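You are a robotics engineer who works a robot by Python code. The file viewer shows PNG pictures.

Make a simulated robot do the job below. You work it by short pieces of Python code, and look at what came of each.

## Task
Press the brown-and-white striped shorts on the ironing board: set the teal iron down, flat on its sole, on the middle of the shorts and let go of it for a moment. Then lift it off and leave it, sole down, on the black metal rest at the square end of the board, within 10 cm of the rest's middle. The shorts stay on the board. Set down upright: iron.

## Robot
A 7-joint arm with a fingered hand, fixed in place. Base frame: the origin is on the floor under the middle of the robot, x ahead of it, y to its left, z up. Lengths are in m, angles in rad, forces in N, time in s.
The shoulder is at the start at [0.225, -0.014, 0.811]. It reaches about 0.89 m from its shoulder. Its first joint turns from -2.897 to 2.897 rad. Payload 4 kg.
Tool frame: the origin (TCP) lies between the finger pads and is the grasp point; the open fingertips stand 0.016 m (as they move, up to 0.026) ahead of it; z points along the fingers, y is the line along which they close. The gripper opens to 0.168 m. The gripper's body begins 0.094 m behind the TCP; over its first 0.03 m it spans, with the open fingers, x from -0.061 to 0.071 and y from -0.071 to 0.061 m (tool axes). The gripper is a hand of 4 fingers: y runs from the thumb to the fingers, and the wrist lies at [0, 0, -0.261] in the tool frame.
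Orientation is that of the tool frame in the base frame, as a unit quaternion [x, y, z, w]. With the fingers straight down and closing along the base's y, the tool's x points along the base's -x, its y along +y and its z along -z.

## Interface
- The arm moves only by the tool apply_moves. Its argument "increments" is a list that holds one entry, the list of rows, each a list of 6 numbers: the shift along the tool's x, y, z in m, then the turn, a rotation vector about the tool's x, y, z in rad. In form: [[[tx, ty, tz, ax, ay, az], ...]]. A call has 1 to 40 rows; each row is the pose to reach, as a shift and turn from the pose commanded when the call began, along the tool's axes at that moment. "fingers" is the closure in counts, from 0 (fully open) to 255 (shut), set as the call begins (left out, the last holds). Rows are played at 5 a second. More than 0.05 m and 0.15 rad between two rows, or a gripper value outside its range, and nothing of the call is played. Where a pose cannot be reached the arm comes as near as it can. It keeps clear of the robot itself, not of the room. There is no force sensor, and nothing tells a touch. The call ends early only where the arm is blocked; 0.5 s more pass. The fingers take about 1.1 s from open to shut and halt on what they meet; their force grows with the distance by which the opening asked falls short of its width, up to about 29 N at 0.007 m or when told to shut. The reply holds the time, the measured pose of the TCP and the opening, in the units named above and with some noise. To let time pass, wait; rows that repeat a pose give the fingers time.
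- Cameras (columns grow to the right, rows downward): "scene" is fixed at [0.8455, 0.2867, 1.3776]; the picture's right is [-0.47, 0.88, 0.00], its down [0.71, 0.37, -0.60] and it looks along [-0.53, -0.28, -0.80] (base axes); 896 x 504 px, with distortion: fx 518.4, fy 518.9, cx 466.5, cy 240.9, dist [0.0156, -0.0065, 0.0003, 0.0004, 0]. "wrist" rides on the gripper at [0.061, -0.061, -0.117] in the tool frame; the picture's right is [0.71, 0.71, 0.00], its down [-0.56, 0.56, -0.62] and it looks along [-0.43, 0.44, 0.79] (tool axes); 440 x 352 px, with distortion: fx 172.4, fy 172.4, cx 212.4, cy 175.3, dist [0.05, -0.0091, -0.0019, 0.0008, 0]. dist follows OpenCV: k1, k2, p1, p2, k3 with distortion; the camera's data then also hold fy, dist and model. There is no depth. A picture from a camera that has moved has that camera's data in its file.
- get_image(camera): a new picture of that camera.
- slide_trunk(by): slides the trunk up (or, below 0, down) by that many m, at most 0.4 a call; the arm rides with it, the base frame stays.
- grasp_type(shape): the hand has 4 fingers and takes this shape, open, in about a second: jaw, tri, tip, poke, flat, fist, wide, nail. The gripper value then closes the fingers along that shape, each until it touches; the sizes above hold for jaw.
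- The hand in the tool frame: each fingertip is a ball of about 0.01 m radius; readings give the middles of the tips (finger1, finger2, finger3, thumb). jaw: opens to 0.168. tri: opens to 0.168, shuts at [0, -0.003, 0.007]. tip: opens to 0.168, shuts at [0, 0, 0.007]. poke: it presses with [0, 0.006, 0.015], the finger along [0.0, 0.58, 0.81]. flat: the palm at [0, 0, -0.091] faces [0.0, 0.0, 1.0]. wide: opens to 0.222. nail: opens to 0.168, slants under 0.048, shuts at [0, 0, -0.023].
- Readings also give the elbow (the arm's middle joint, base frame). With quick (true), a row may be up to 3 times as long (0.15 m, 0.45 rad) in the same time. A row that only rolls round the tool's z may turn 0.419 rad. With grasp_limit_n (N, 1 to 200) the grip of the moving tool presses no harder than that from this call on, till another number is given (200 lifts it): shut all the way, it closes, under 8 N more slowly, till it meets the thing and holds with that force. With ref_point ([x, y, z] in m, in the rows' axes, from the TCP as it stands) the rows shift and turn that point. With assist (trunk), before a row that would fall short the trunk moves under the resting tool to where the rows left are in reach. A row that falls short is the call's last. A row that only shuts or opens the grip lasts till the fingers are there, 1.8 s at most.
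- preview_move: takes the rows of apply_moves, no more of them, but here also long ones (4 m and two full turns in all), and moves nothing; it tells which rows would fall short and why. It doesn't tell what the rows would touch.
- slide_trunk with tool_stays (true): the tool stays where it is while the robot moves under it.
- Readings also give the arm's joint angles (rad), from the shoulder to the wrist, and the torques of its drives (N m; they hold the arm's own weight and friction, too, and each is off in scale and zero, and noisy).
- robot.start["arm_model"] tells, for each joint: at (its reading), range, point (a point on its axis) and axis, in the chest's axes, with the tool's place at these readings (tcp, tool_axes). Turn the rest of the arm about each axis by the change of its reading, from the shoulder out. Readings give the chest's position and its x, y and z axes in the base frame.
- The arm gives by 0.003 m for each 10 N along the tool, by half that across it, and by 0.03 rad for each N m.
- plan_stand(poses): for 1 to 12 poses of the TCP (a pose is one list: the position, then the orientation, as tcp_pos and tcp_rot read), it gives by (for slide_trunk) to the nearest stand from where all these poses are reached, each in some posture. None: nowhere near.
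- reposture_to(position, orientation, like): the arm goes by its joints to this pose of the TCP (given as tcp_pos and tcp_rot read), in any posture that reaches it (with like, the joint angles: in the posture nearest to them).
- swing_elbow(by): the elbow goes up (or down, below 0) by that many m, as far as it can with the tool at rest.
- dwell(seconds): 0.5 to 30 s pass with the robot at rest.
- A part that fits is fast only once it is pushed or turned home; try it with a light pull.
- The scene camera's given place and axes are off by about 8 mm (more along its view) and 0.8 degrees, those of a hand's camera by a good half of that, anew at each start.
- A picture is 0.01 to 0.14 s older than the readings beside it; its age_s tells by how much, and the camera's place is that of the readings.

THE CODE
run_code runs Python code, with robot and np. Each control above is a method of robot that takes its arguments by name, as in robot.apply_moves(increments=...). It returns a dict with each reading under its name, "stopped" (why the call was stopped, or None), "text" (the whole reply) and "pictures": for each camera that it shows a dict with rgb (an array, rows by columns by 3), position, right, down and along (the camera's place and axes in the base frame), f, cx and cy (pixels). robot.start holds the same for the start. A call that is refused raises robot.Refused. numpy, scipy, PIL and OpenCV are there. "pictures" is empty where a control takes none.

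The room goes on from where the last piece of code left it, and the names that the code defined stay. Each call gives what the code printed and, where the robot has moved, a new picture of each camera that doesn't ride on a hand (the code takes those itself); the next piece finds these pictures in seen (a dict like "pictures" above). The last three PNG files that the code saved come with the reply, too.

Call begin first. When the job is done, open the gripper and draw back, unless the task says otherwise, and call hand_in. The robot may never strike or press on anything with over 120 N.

Request:
begin()

```text
The code runs in /workdir/runs/start0.
t: 0.0
tcp_pos: [0.5184, 0.0932, 0.8515]
tcp_rot: [0.0, 1.0, 0.0, 0.0]
width: 0.1679
shape: jaw
fingertips: [[0.0923, 0.0, 0.0071], [0.0006, 0.093, 0.007], [-0.0926, 0.001, 0.0072], [0.0009, -0.0928, 0.0079]]
joint angles: [0.084, -0.431, -0.037, 1.878, -0.002, 1.299, -1.222]
joint torques: [0.22, 0.03, -8.46, -6.66, 0.09, -0.04, -0.06]
elbow: [0.2504, -0.0042, 1.1535]
trunk travel left (down, up): [-0.375, 0.215]
chest position: [-0.001, -0.0014, 0.8908]
chest axes: [[1.0, 0.0004, 0.0], [-0.0004, 1.0, -0.0001], [0.0, 0.0001, 1.0]]
at 0 s; pictures: scene
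```

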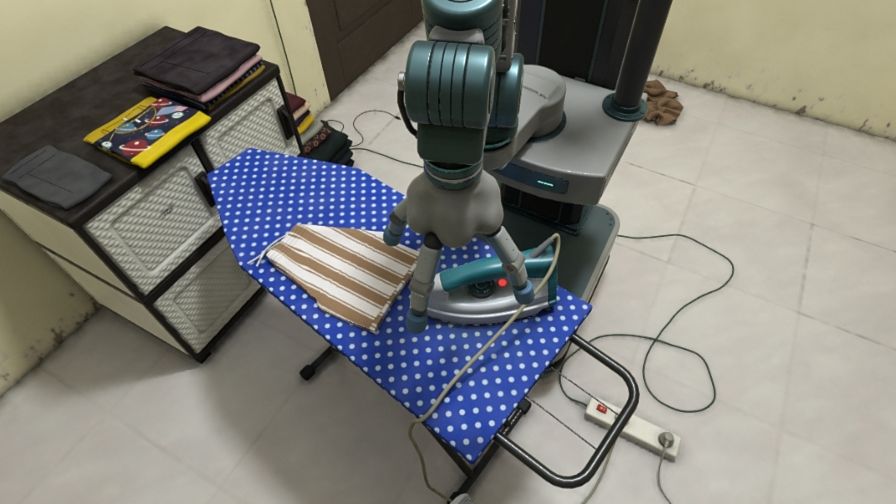

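```python
from PIL import Image
import cv2, json
print(robot.start.keys())
print(robot.start['text'])
print(robot.start['arm_model'])
s=robot.get_image(camera='scene'); w=robot.get_image(camera='wrist')
print(s.keys()); 
for r in (s,w):
    for k,p in r['pictures'].items():
        print(k,{a:b for a,b in p.items() if a!='rgb'})
Image.fromarray(s['pictures']['scene']['rgb']).resize((1792,1008),Image.LANCZOS).save('s.png')
Image.fromarray(w['pictures']['wrist']['rgb']).resize((1320,1056),Image.LANCZOS).save('w.png')
```

```text
dict_keys(['stopped', 'text', 't', 'tcp_pos', 'tcp_rot', 'width', 'shape', 'fingertips', 'joint angles', 'joint torques', 'elbow', 'trunk travel left (down, up)', 'chest position', 'chest axes', 'pictures', 'arm_model'])
t: 0.0
tcp_pos: [0.5184, 0.0932, 0.8515]
tcp_rot: [0.0, 1.0, 0.0, 0.0]
width: 0.1679
shape: jaw
fingertips: [[0.0923, 0.0, 0.0071], [0.0006, 0.093, 0.007], [-0.0926, 0.001, 0.0072], [0.0009, -0.0928, 0.0079]]
joint angles: [0.084, -0.431, -0.037, 1.878, -0.002, 1.299, -1.222]
joint torques: [0.22, 0.03, -8.46, -6.66, 0.09, -0.04, -0.06]
elbow: [0.2504, -0.0042, 1.1535]
trunk travel left (down, up): [-0.375, 0.215]
chest position: [-0.001, -0.0014, 0.8908]
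chest axes: [[1.0, 0.0004, 0.0], [-0.0004, 1.0, -0.0001], [0.0, 0.0001, 1.0]]
{'at': [0.08308, -0.4304, -0.03578, 1.87745, -0.00192, 1.29905, -1.22173], 'range': [[-2.86234, 2.86234], [-2.35619, 2.35619], [-1.46608, 2.05949], [0.03491, 2.56563], [-1.46608, 1.46608], [-2.00713, 2.00713], [-3.00197, 3.00197]], 'point': [[0.06, -0.0001, -0.1597], [0.2254, -0.0138, -0.0797], [0.2254, -0.0138, 0.0001], [0.2503, -0.0048, 0.2635], [0.451, 0.0679, 0.2415], [0.5188, 0.0926, 0.2215], [0.5189, 0.0926, 0.1515]], 'axis': [[0.0, 0.0001, -1.0], [0.0, 0.0001, -1.0], [-0.3405, 0.9403, 0.0001], [-0.3405, 0.9403, 0.0001], [-0.2514, -0.091, -0.9636], [-0.3422, 0.9396, 0.0006], [0.0008, 0.0009, -1.0]], 'slides': [False, False, False, False, False, False, False], 'tcp': [0.519, 0.0928, -0.0393], 'tool_axes': [[-1.0, -0.0002, -0.0008], [-0.0002, 1.0, 0.0009], [0.0008, 0.0009, -1.0]]}
dict_keys(['stopped', 'text', 'taken', 'pictures'])
scene {'position': array([0.8455, 0.2867, 1.3776]), 'right': array([-0.4658,  0.8849,  0.    ]), 'down': array([ 0.7065,  0.3718, -0.6022]), 'along': array([-0.5329, -0.2805, -0.7983]), 'f': 518.4, 'cx': 466.5, 'cy': 240.9, 'fy': 518.9, 'dist': array([ 0.0156, -0.0065,  0.0003,  0.0004,  0.    ]), 'model': 'radial', 'age_s': 0.105}
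wrist {'position': array([0.4579, 0.0316, 0.9683]), 'right': array([-7.069e-01,  7.073e-01,  4.000e-04]), 'down': array([0.5571, 0.5564, 0.6165]), 'along': array([ 0.4357,  0.4361, -0.7874]), 'f': 172.4, 'cx': 212.4, 'cy': 175.3, 'fy': 172.4, 'dist': array([ 0.05  , -0.0091, -0.0019,  0.0008,  0.    ]), 'model': 'radial', 'age_s': 0.106}
at 0 s; pictures: s.png, w.png
```

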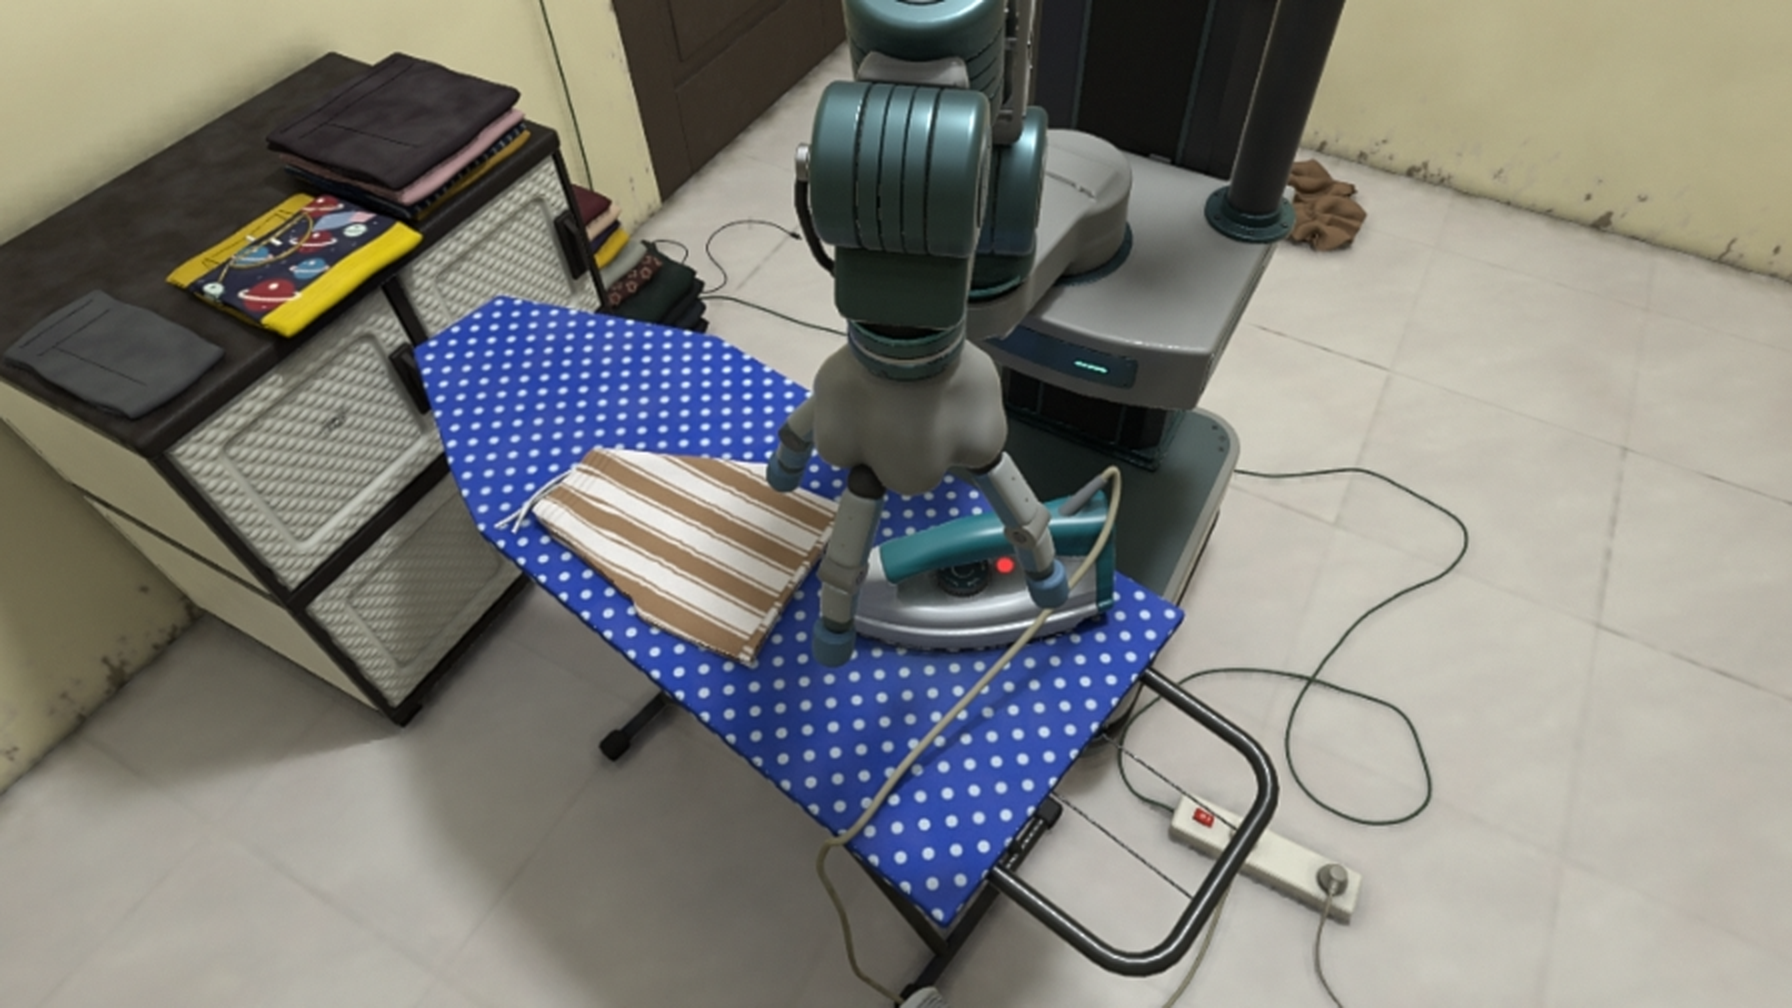

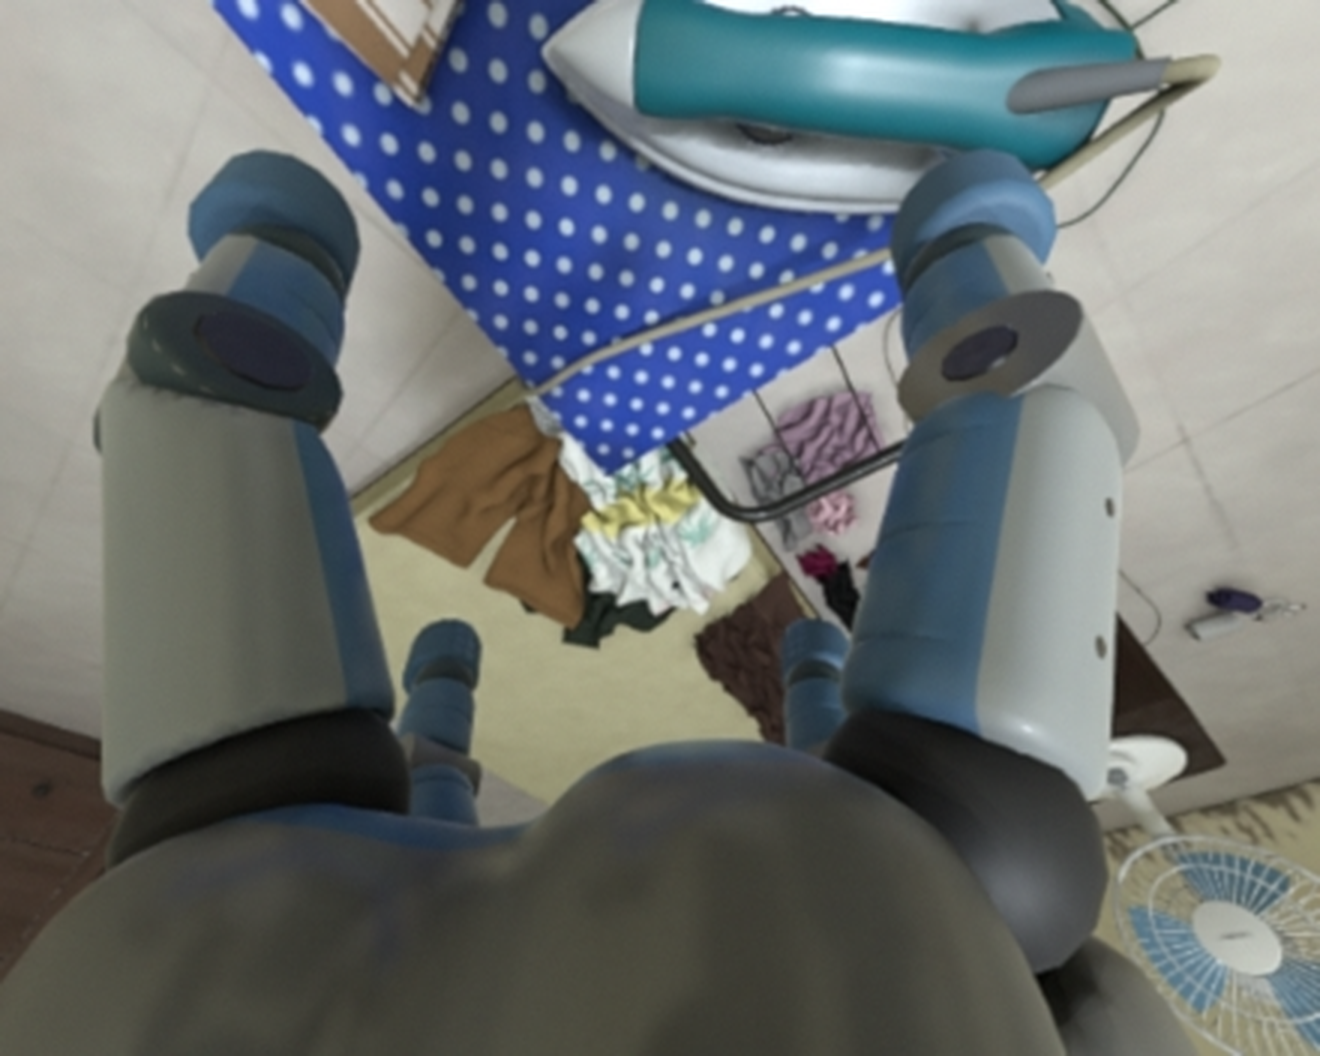

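```python
from scipy.spatial.transform import Rotation as Rot
def K(p): return np.array([[p['f'],0,p['cx']],[0,p.get('fy',p['f']),p['cy']],[0,0,1.]])
def Rc(p):
    M=np.array([p['right'],p['down'],p['along']]).T
    u,_,vt=np.linalg.svd(M); return u@vt
def ray(p,uv):
    n=cv2.undistortPoints(np.array([[uv]],float),K(p),np.array(p['dist'],float))[0,0]
    d=Rc(p)@np.array([n[0],n[1],1.]); return np.array(p['position'],float),d/np.linalg.norm(d)
def onz(p,uv,z):
    o,d=ray(p,uv); return o+d*(z-o[2])/d[2]
def proj(p,X):
    X=np.atleast_2d(np.array(X,float)); Xc=(X-p['position'])@Rc(p)
    return cv2.projectPoints(Xc,np.zeros(3),np.zeros(3),K(p),np.array(p['dist'],float))[0][:,0]
def tri(*obs):
    A=np.zeros((3,3));b=np.zeros(3);rs=[]
    for p,uv in obs:
        o,d=ray(p,uv);M=np.eye(3)-np.outer(d,d);A+=M;b+=M@o;rs.append((o,M))
    X=np.linalg.solve(A,b)
    return X.round(4),[round(float(np.linalg.norm(M@(X-o))),4) for o,M in rs]
S0=s['pictures']['scene'];W0=w['pictures']['wrist']
def up(u,v,k): return ((u+.5)/k-.5,(v+.5)/k-.5)
print('corner',tri((S0,up(945,925,2)),(W0,up(612,472,3))))
print('shorts corner',tri((S0,up(752,663,2)),(W0,up(415,105,3))))
print('cord top',tri((S0,up(1113,470,2)),(W0,up(1212,66,3))))
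print('cord edge',tri((S0,up(838,842,2)),(W0,up(530,393,3))))
print('rest base',tri((S0,up(995,875,2)),(W0,up(675,440,3))))
print('handle front',tri((S0,up(890,580,2)),(W0,up(638,112,3))))
```

```text
corner (array([0.6594, 0.1984, 0.5516]), [0.0001, 0.0001])
shorts corner (array([ 0.5494, -0.0563,  0.5602]), [0.0073, 0.0073])
cord top (array([0.3066, 0.1745, 0.7004]), [0.0054, 0.0054])
cord edge (array([0.6467, 0.0959, 0.5603]), [0.0016, 0.0016])
rest base (array([0.6019, 0.2181, 0.5377]), [0.0044, 0.0044])
handle front (array([0.4565, 0.0358, 0.6291]), [0.0041, 0.0041])
at 0 s; pictures: none, as the robot has not moved
```

```python
cmdP=np.array([0.5184,0.0932,0.8515]); cmdR=Rot.from_quat([0,1,0,0])
last=robot.start
def Rdown(yaw_deg): # rotate about base z
    return Rot.from_euler('z',yaw_deg,degrees=True)*Rot.from_quat([0,1,0,0])
def rows_to(P,R,step=0.03,astep=0.1,n=None):
    d=cmdR.inv().apply(np.array(P)-cmdP); rv=(cmdR.inv()*R).as_rotvec()
    if n is None: n=int(max(1,np.ceil(np.linalg.norm(d)/step),np.ceil(np.linalg.norm(rv)/astep)))
    return [list(map(float,np.r_[d*(i+1)/n,rv*(i+1)/n])) for i in range(n)]
def show(r):
    print('t',r['t'],'stopped',r['stopped'],'pos',np.round(r['tcp_pos'],4),'rot',np.round(r['tcp_rot'],4),'w',r['width'])
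    print('  q',r['joint angles'],'tau',r['joint torques'])
def goto(P,R=None,step=0.03,astep=0.1,n=None,quiet=False,**kw):
    global cmdP,cmdR,last
    if R is None: R=cmdR
    rows=rows_to(P,R,step,astep,n)
    assert len(rows)<=40,len(rows)
    r=robot.apply_moves(increments=[rows],**kw); last=r
    if r['stopped'] or np.linalg.norm(np.array(r['tcp_pos'])-P)>0.015:
        print('!!',r['text']); cmdP=np.array(r['tcp_pos']);cmdR=Rot.from_quat(r['tcp_rot'])
    else:
        cmdP=np.array(P,float);cmdR=R
    if not quiet: show(r)
    return r
def prev(P,R=None,**kw):
    if R is None: R=cmdR
    r=robot.preview_move(increments=[rows_to(P,R,**kw)]); print(r['text']); return r
def snap(cam,name=None,k=None):
    p=robot.get_image(camera=cam)['pictures'][cam]
    if name:
        k=k or (3 if cam=='wrist' else 2)
        im=Image.fromarray(p['rgb']); im.resize((im.width*k,im.height*k),Image.LANCZOS).save(name)
    return p
def crop(p,box,name,k=5):
    im=Image.fromarray(p['rgb']).crop(box); im.resize((im.width*k,im.height*k),Image.BICUBIC).save(name)
prev([0.42,-0.03,0.87],Rdown(0))
goto([0.42,-0.03,0.87],Rdown(0))
W1=snap('wrist','w1.png')
prev([0.42,-0.25,0.87],Rdown(0))
goto([0.42,-0.25,0.87],Rdown(0))
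W2=snap('wrist','w2.png')
S1=snap('scene','s1.png')
```

```text
every row is in reach
fingertips at the last pose, as now bent (base frame): [[0.328, -0.03, 0.863], [0.421, 0.063, 0.863], [0.514, -0.03, 0.863], [0.421, -0.123, 0.863]]
t 1.8 stopped None pos [ 0.4185 -0.0291  0.8699] rot [0.    1.    0.001 0.001] w 0.1679
  q [0.349, -0.476, -0.464, 2.196, -0.012, 1.407, -1.433] tau [-0.02, -0.48, -2.85, -6.86, 0.09, 0.04, -0.07]
every row is in reach
fingertips at the last pose, as now bent (base frame): [[0.328, -0.25, 0.863], [0.421, -0.157, 0.863], [0.514, -0.25, 0.863], [0.421, -0.343, 0.863]]
t 3.9 stopped None pos [ 0.4231 -0.2474  0.8695] rot [-0.001  1.     0.001  0.   ] w 0.1679
  q [0.827, -0.354, -0.164, 1.95, -0.012, 1.356, -2.032] tau [-0.09, -0.26, -7.01, -6.57, 0.1, -0.16, -0.08]
at 4 s; pictures: scene, w1.png, w2.png, s1.png
```

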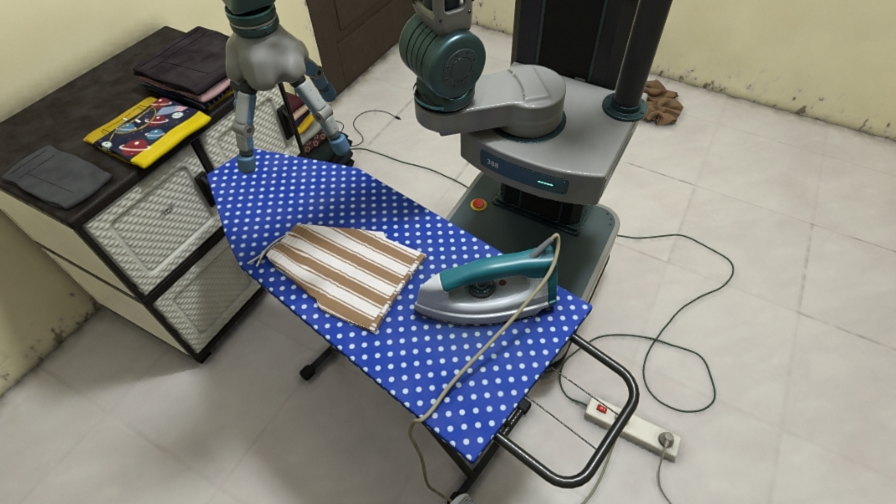

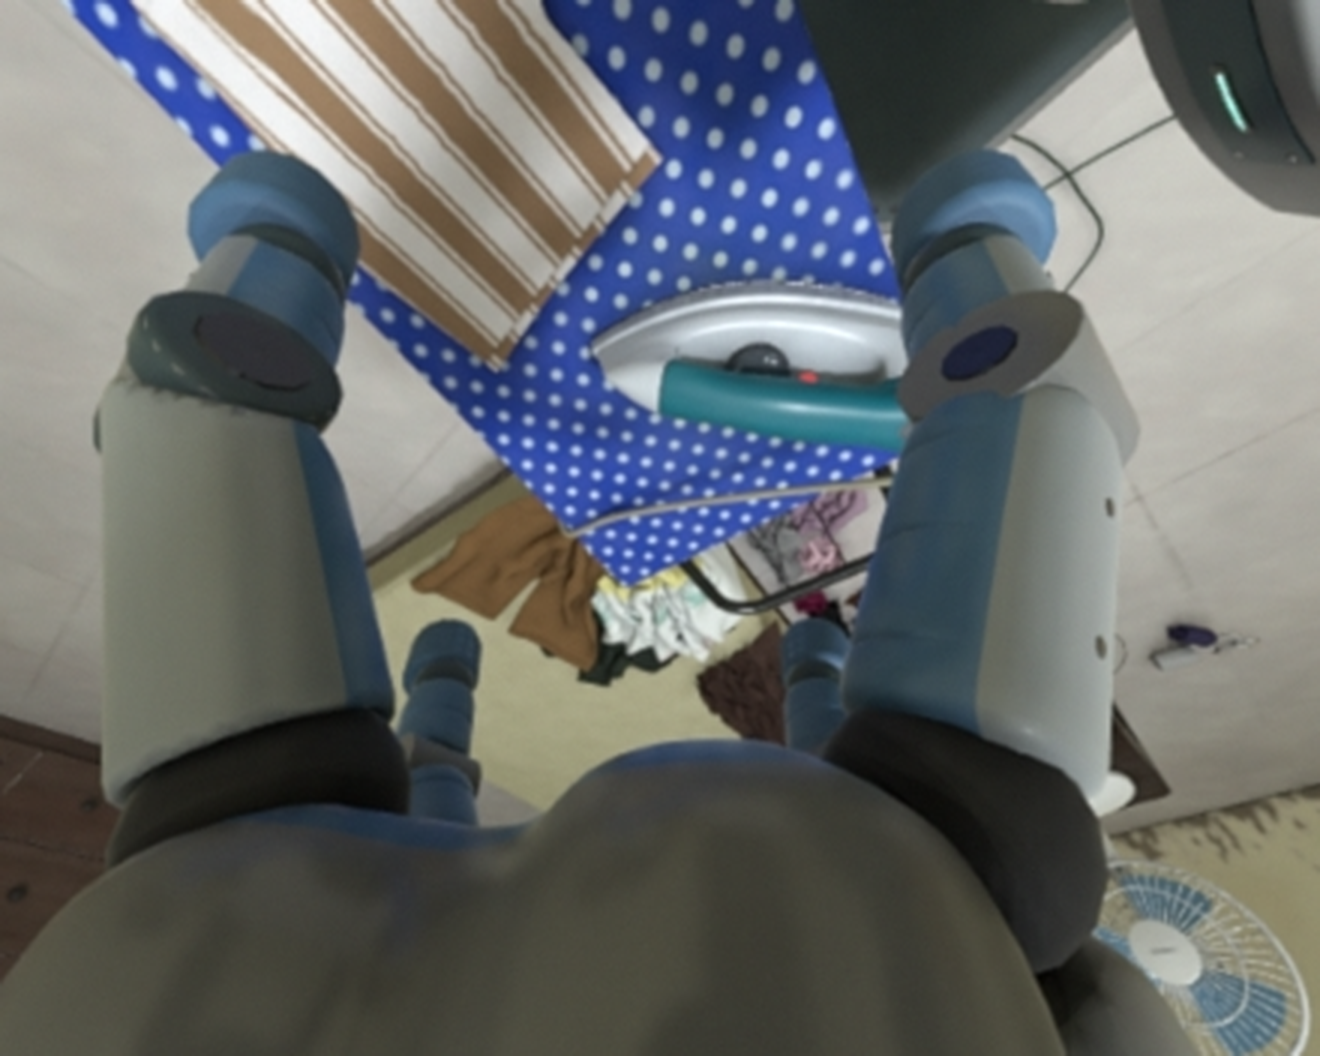

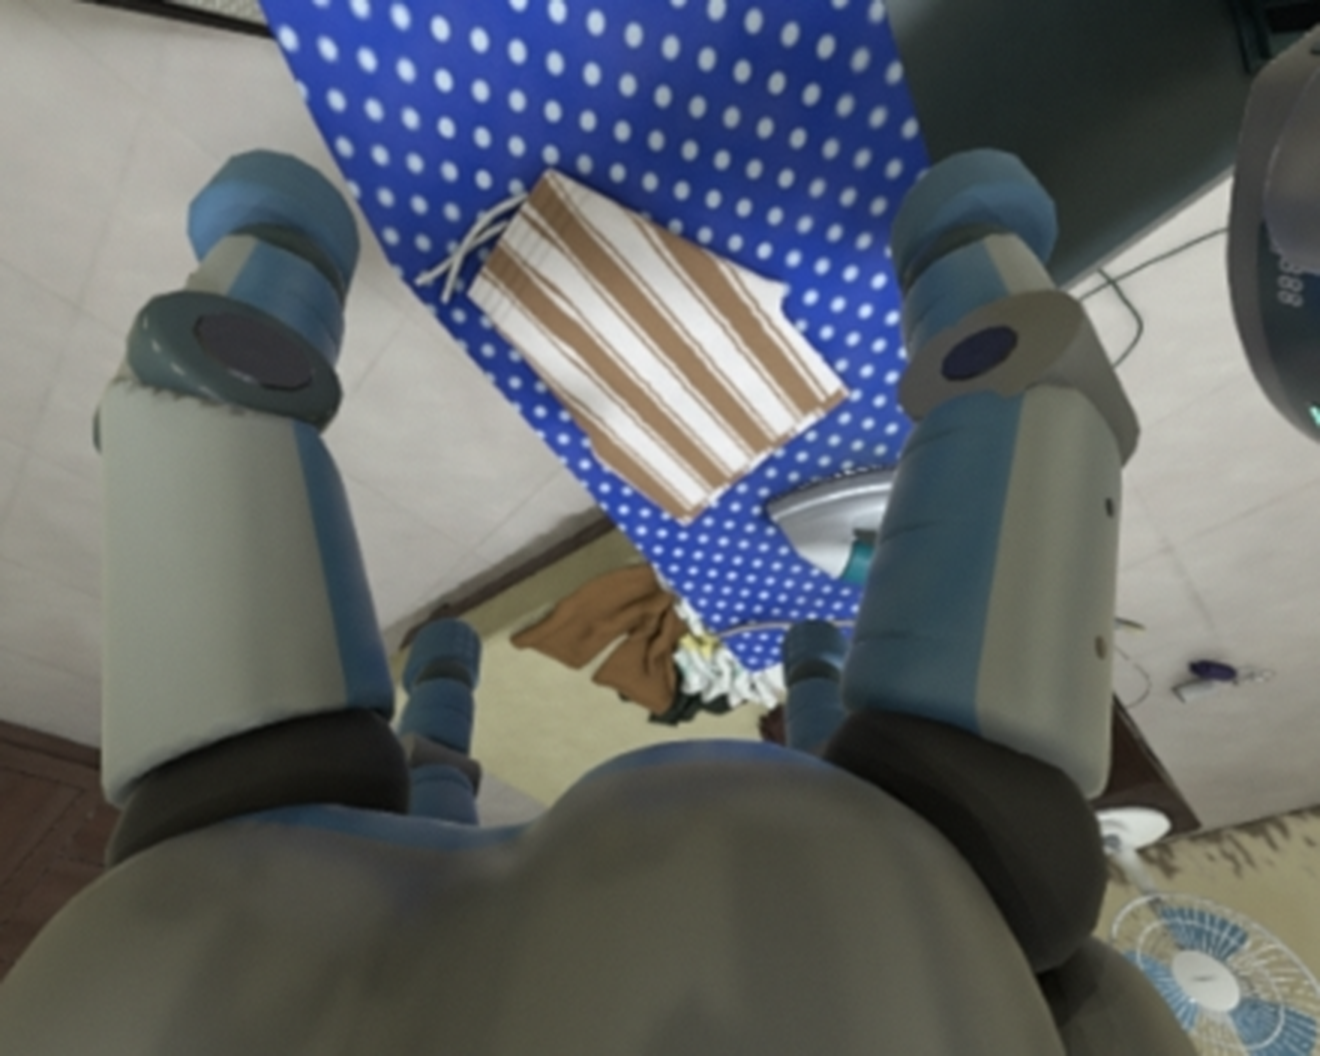

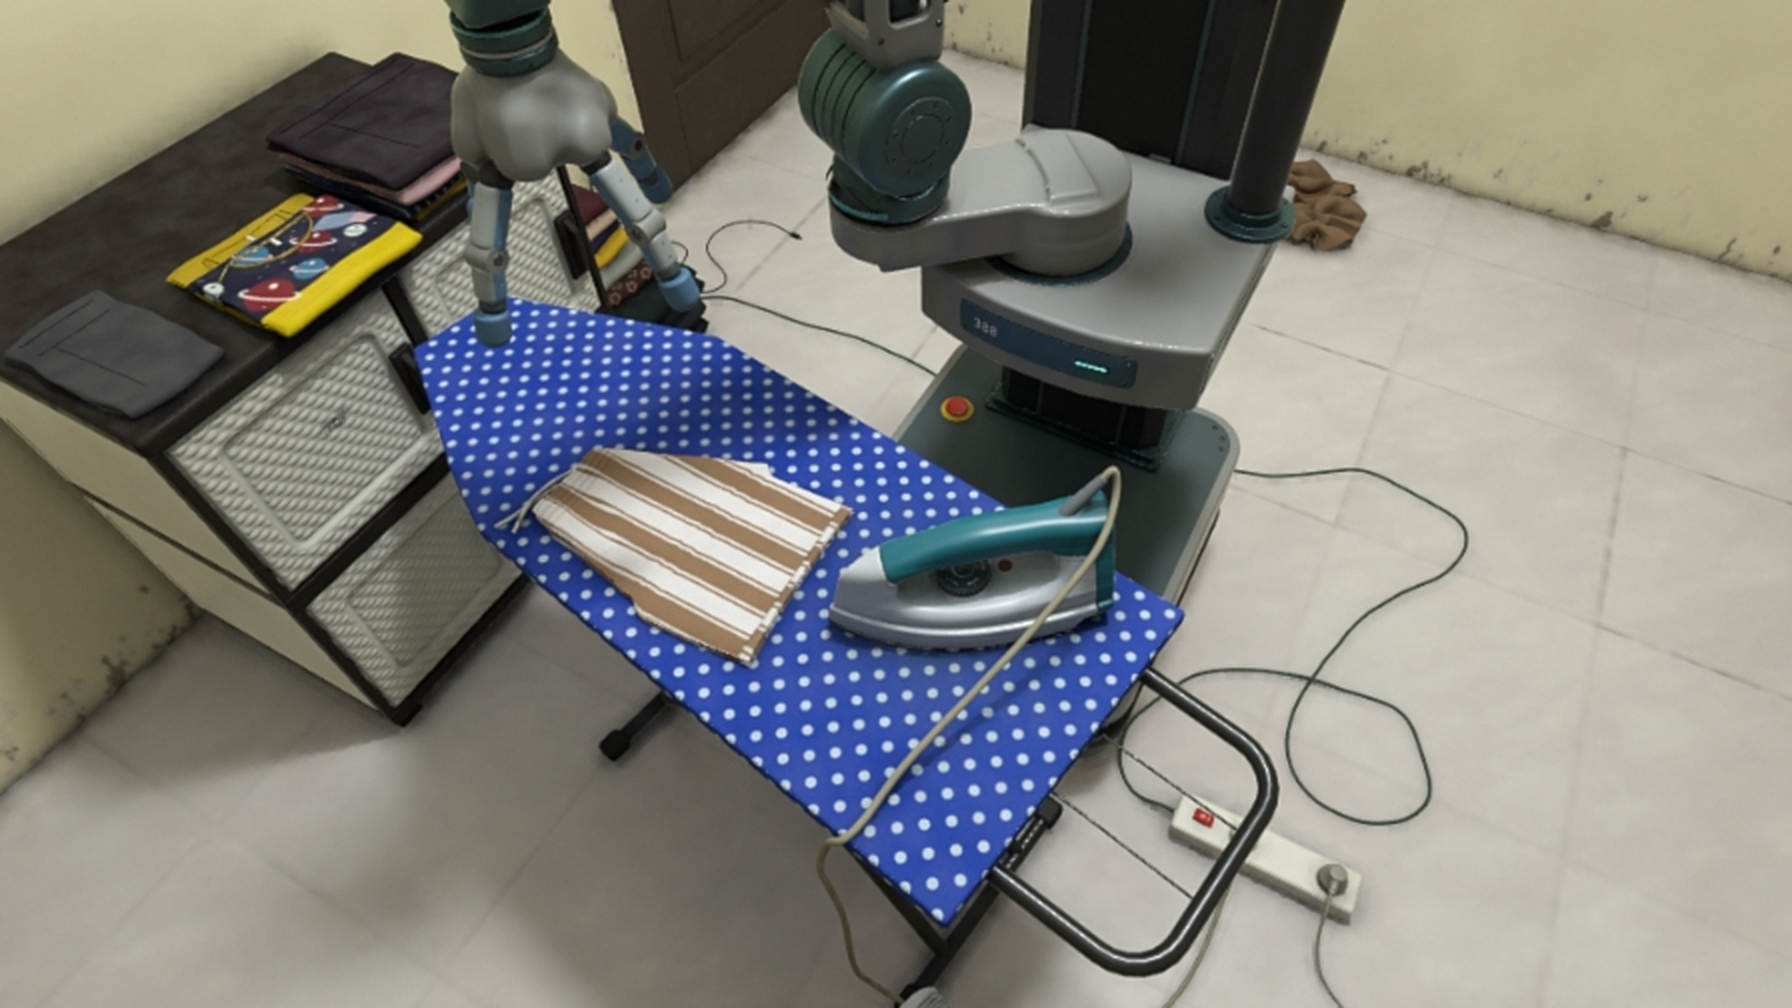

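```python
crop(S1,(390,215,660,500),'c1.png',5)
goto([0.42,0.10,0.87],Rdown(0))
W3=snap('wrist','w3.png')
goto([0.47,0.28,0.85],Rdown(0))
W4=snap('wrist','w4.png')
```

```text
t 6.8 stopped None pos [0.4227 0.0988 0.8696] rot [ 0.     1.    -0.001  0.001] w 0.1679
  q [0.035, -0.529, -0.384, 2.14, 0.007, 1.386, -1.084] tau [0.52, 0.38, -3.54, -6.34, 0.07, -0.12, 0.0]
t 8.7 stopped None pos [0.4693 0.2789 0.8499] rot [ 0.001  1.    -0.001  0.   ] w 0.1679
  q [-0.278, -0.475, 0.075, 1.754, 0.003, 1.314, -0.82] tau [0.1, -0.32, -9.99, -6.2, -0.02, -0.07, -0.01]
at 9 s; pictures: scene, c1.png, w3.png, w4.png
```

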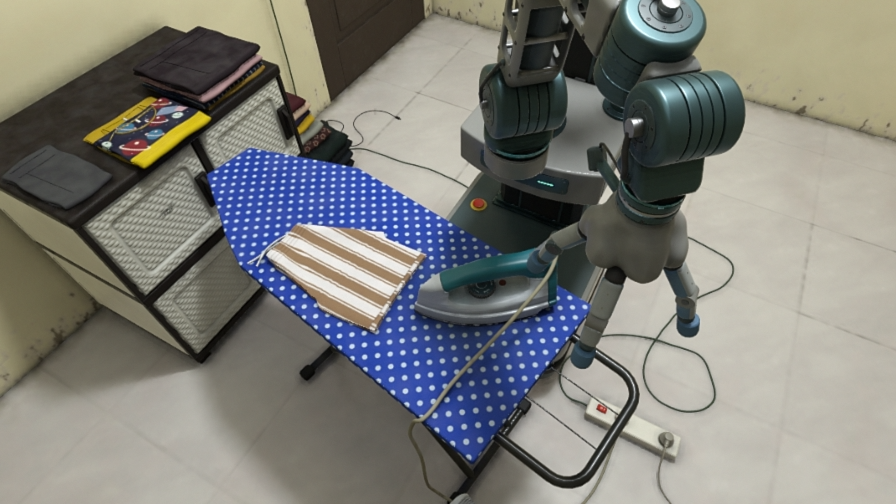

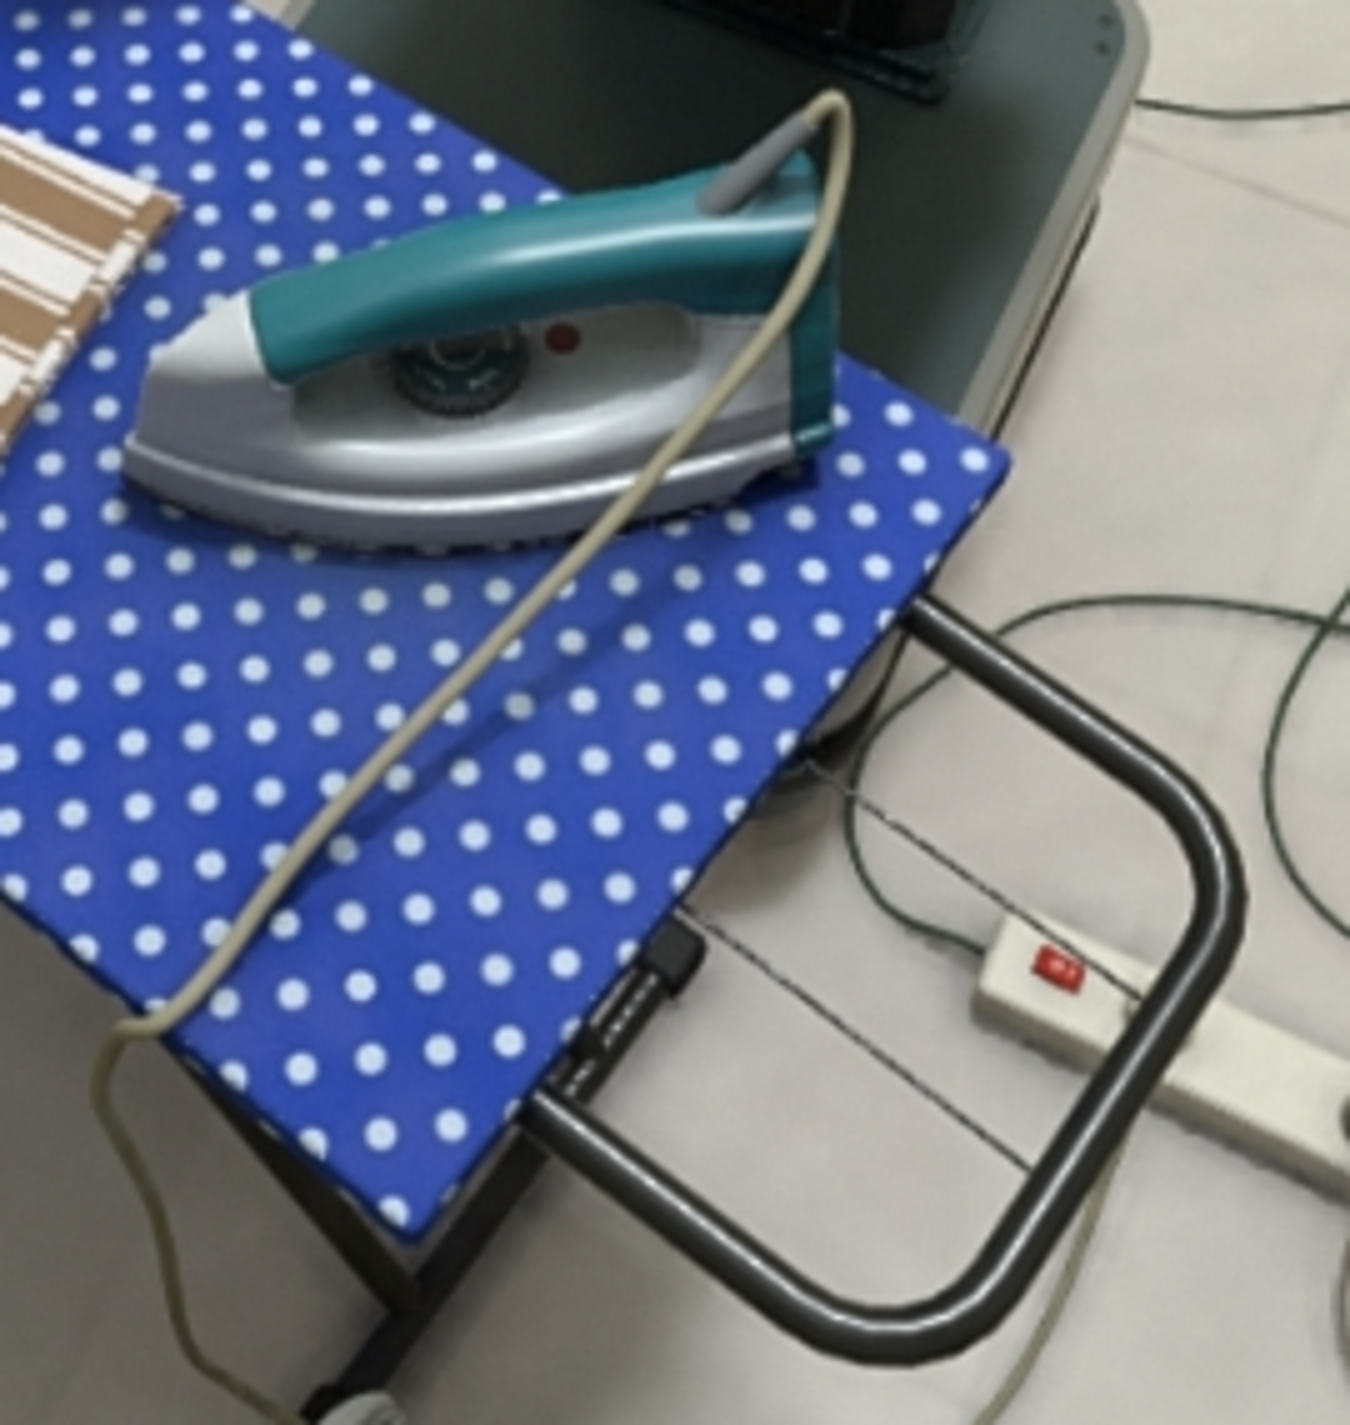

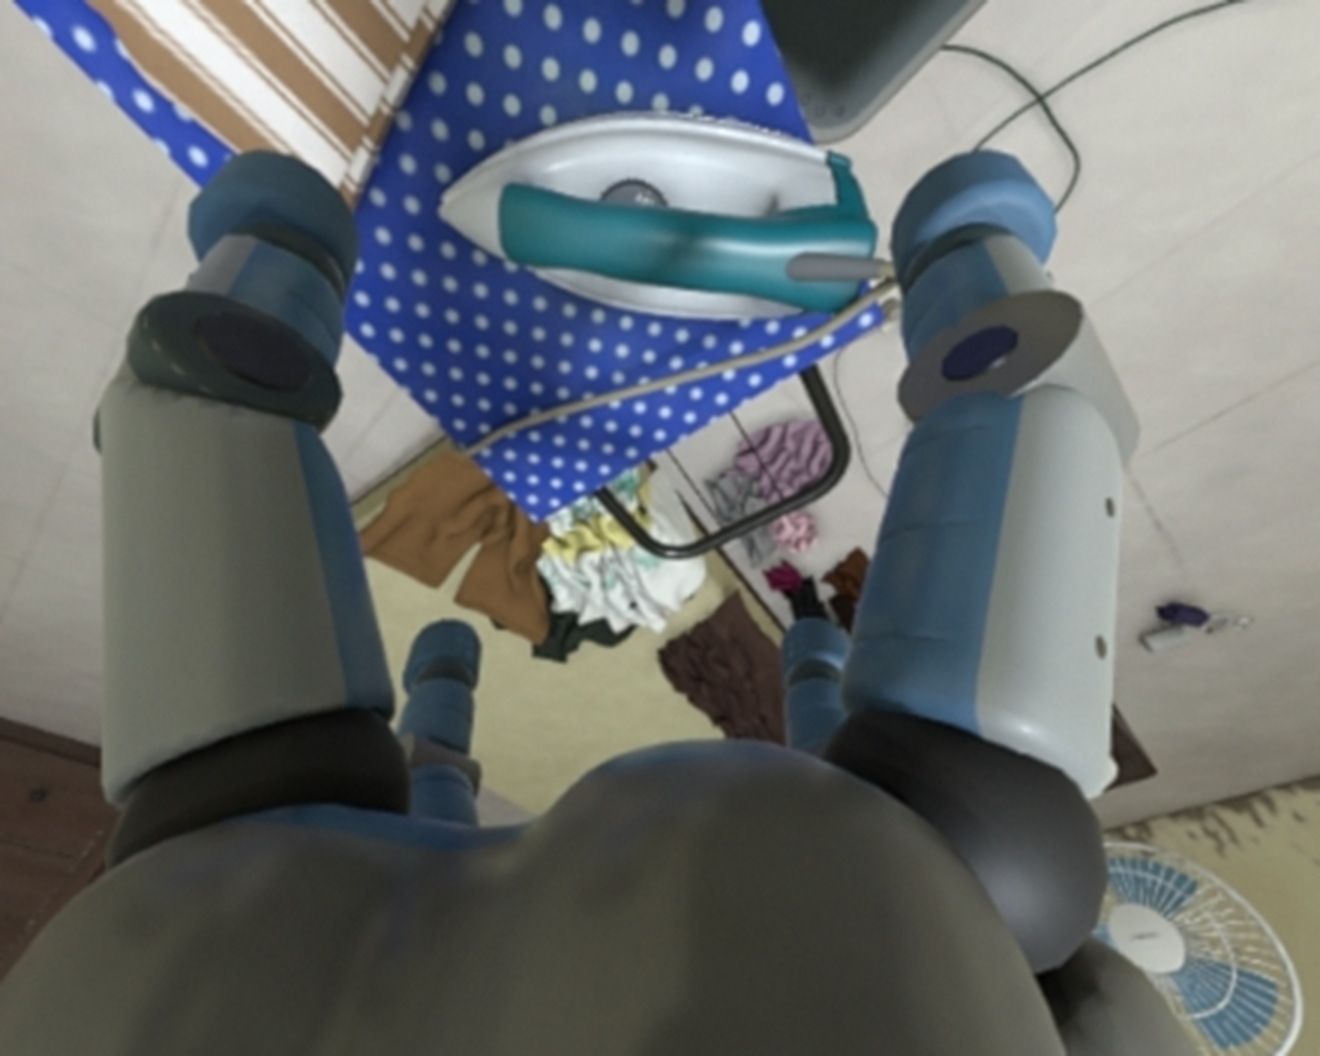

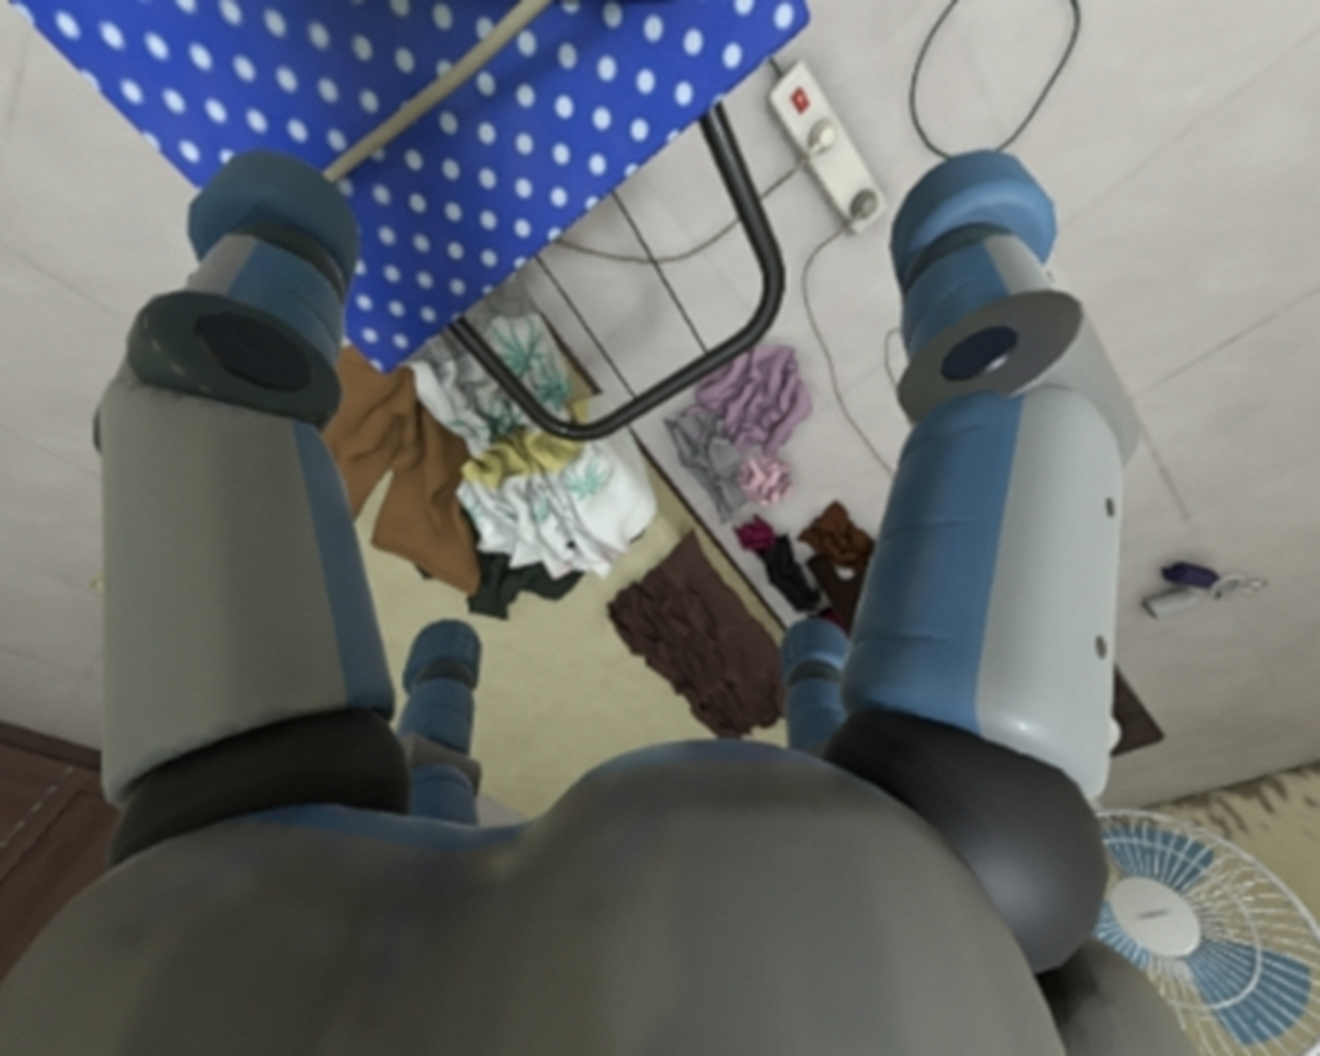

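```python
prev([0.52,0.25,0.82],Rdown(-90))
goto([0.52,0.25,0.82],Rdown(-90))
W5=snap('wrist','w5.png')
prev([0.54,0.22,0.82],Rdown(-170))
goto([0.54,0.22,0.82],Rdown(-170))
W6=snap('wrist','w6.png')
goto([0.50,0.06,0.84],Rdown(-135))
W7=snap('wrist','w7.png')
```

```text
every row is in reach
fingertips at the last pose, as now bent (base frame): [[0.521, 0.343, 0.813], [0.614, 0.25, 0.813], [0.521, 0.157, 0.813], [0.428, 0.25, 0.813]]
t 12.3 stopped None pos [0.5212 0.2496 0.8214] rot [0.708 0.707 0.001 0.   ] w 0.1679
  q [-0.403, -0.134, 0.161, 1.756, -0.002, 1.225, 0.545] tau [0.12, -0.29, -11.09, -6.28, 0.14, -0.13, -0.09]
every row is in reach
fingertips at the last pose, as now bent (base frame): [[0.632, 0.236, 0.813], [0.557, 0.128, 0.813], [0.449, 0.204, 0.813], [0.524, 0.311, 0.813]]
t 15.7 stopped None pos [0.5404 0.2196 0.8213] rot [0.996 0.087 0.    0.002] w 0.1679
  q [-0.539, 0.159, 0.18, 1.728, 0.007, 1.236, 1.77] tau [0.17, -0.31, -11.45, -6.45, 0.14, -0.13, -0.08]
t 17.5 stopped None pos [0.5006 0.0633 0.841 ] rot [ 0.924  0.383 -0.001 -0.003] w 0.1679
  q [-0.211, 0.12, -0.15, 2.033, -0.012, 1.26, 0.888] tau [-0.15, -0.32, -6.62, -6.93, 0.1, 0.04, -0.06]
at 18 s; pictures: scene, w5.png, w6.png, w7.png
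```

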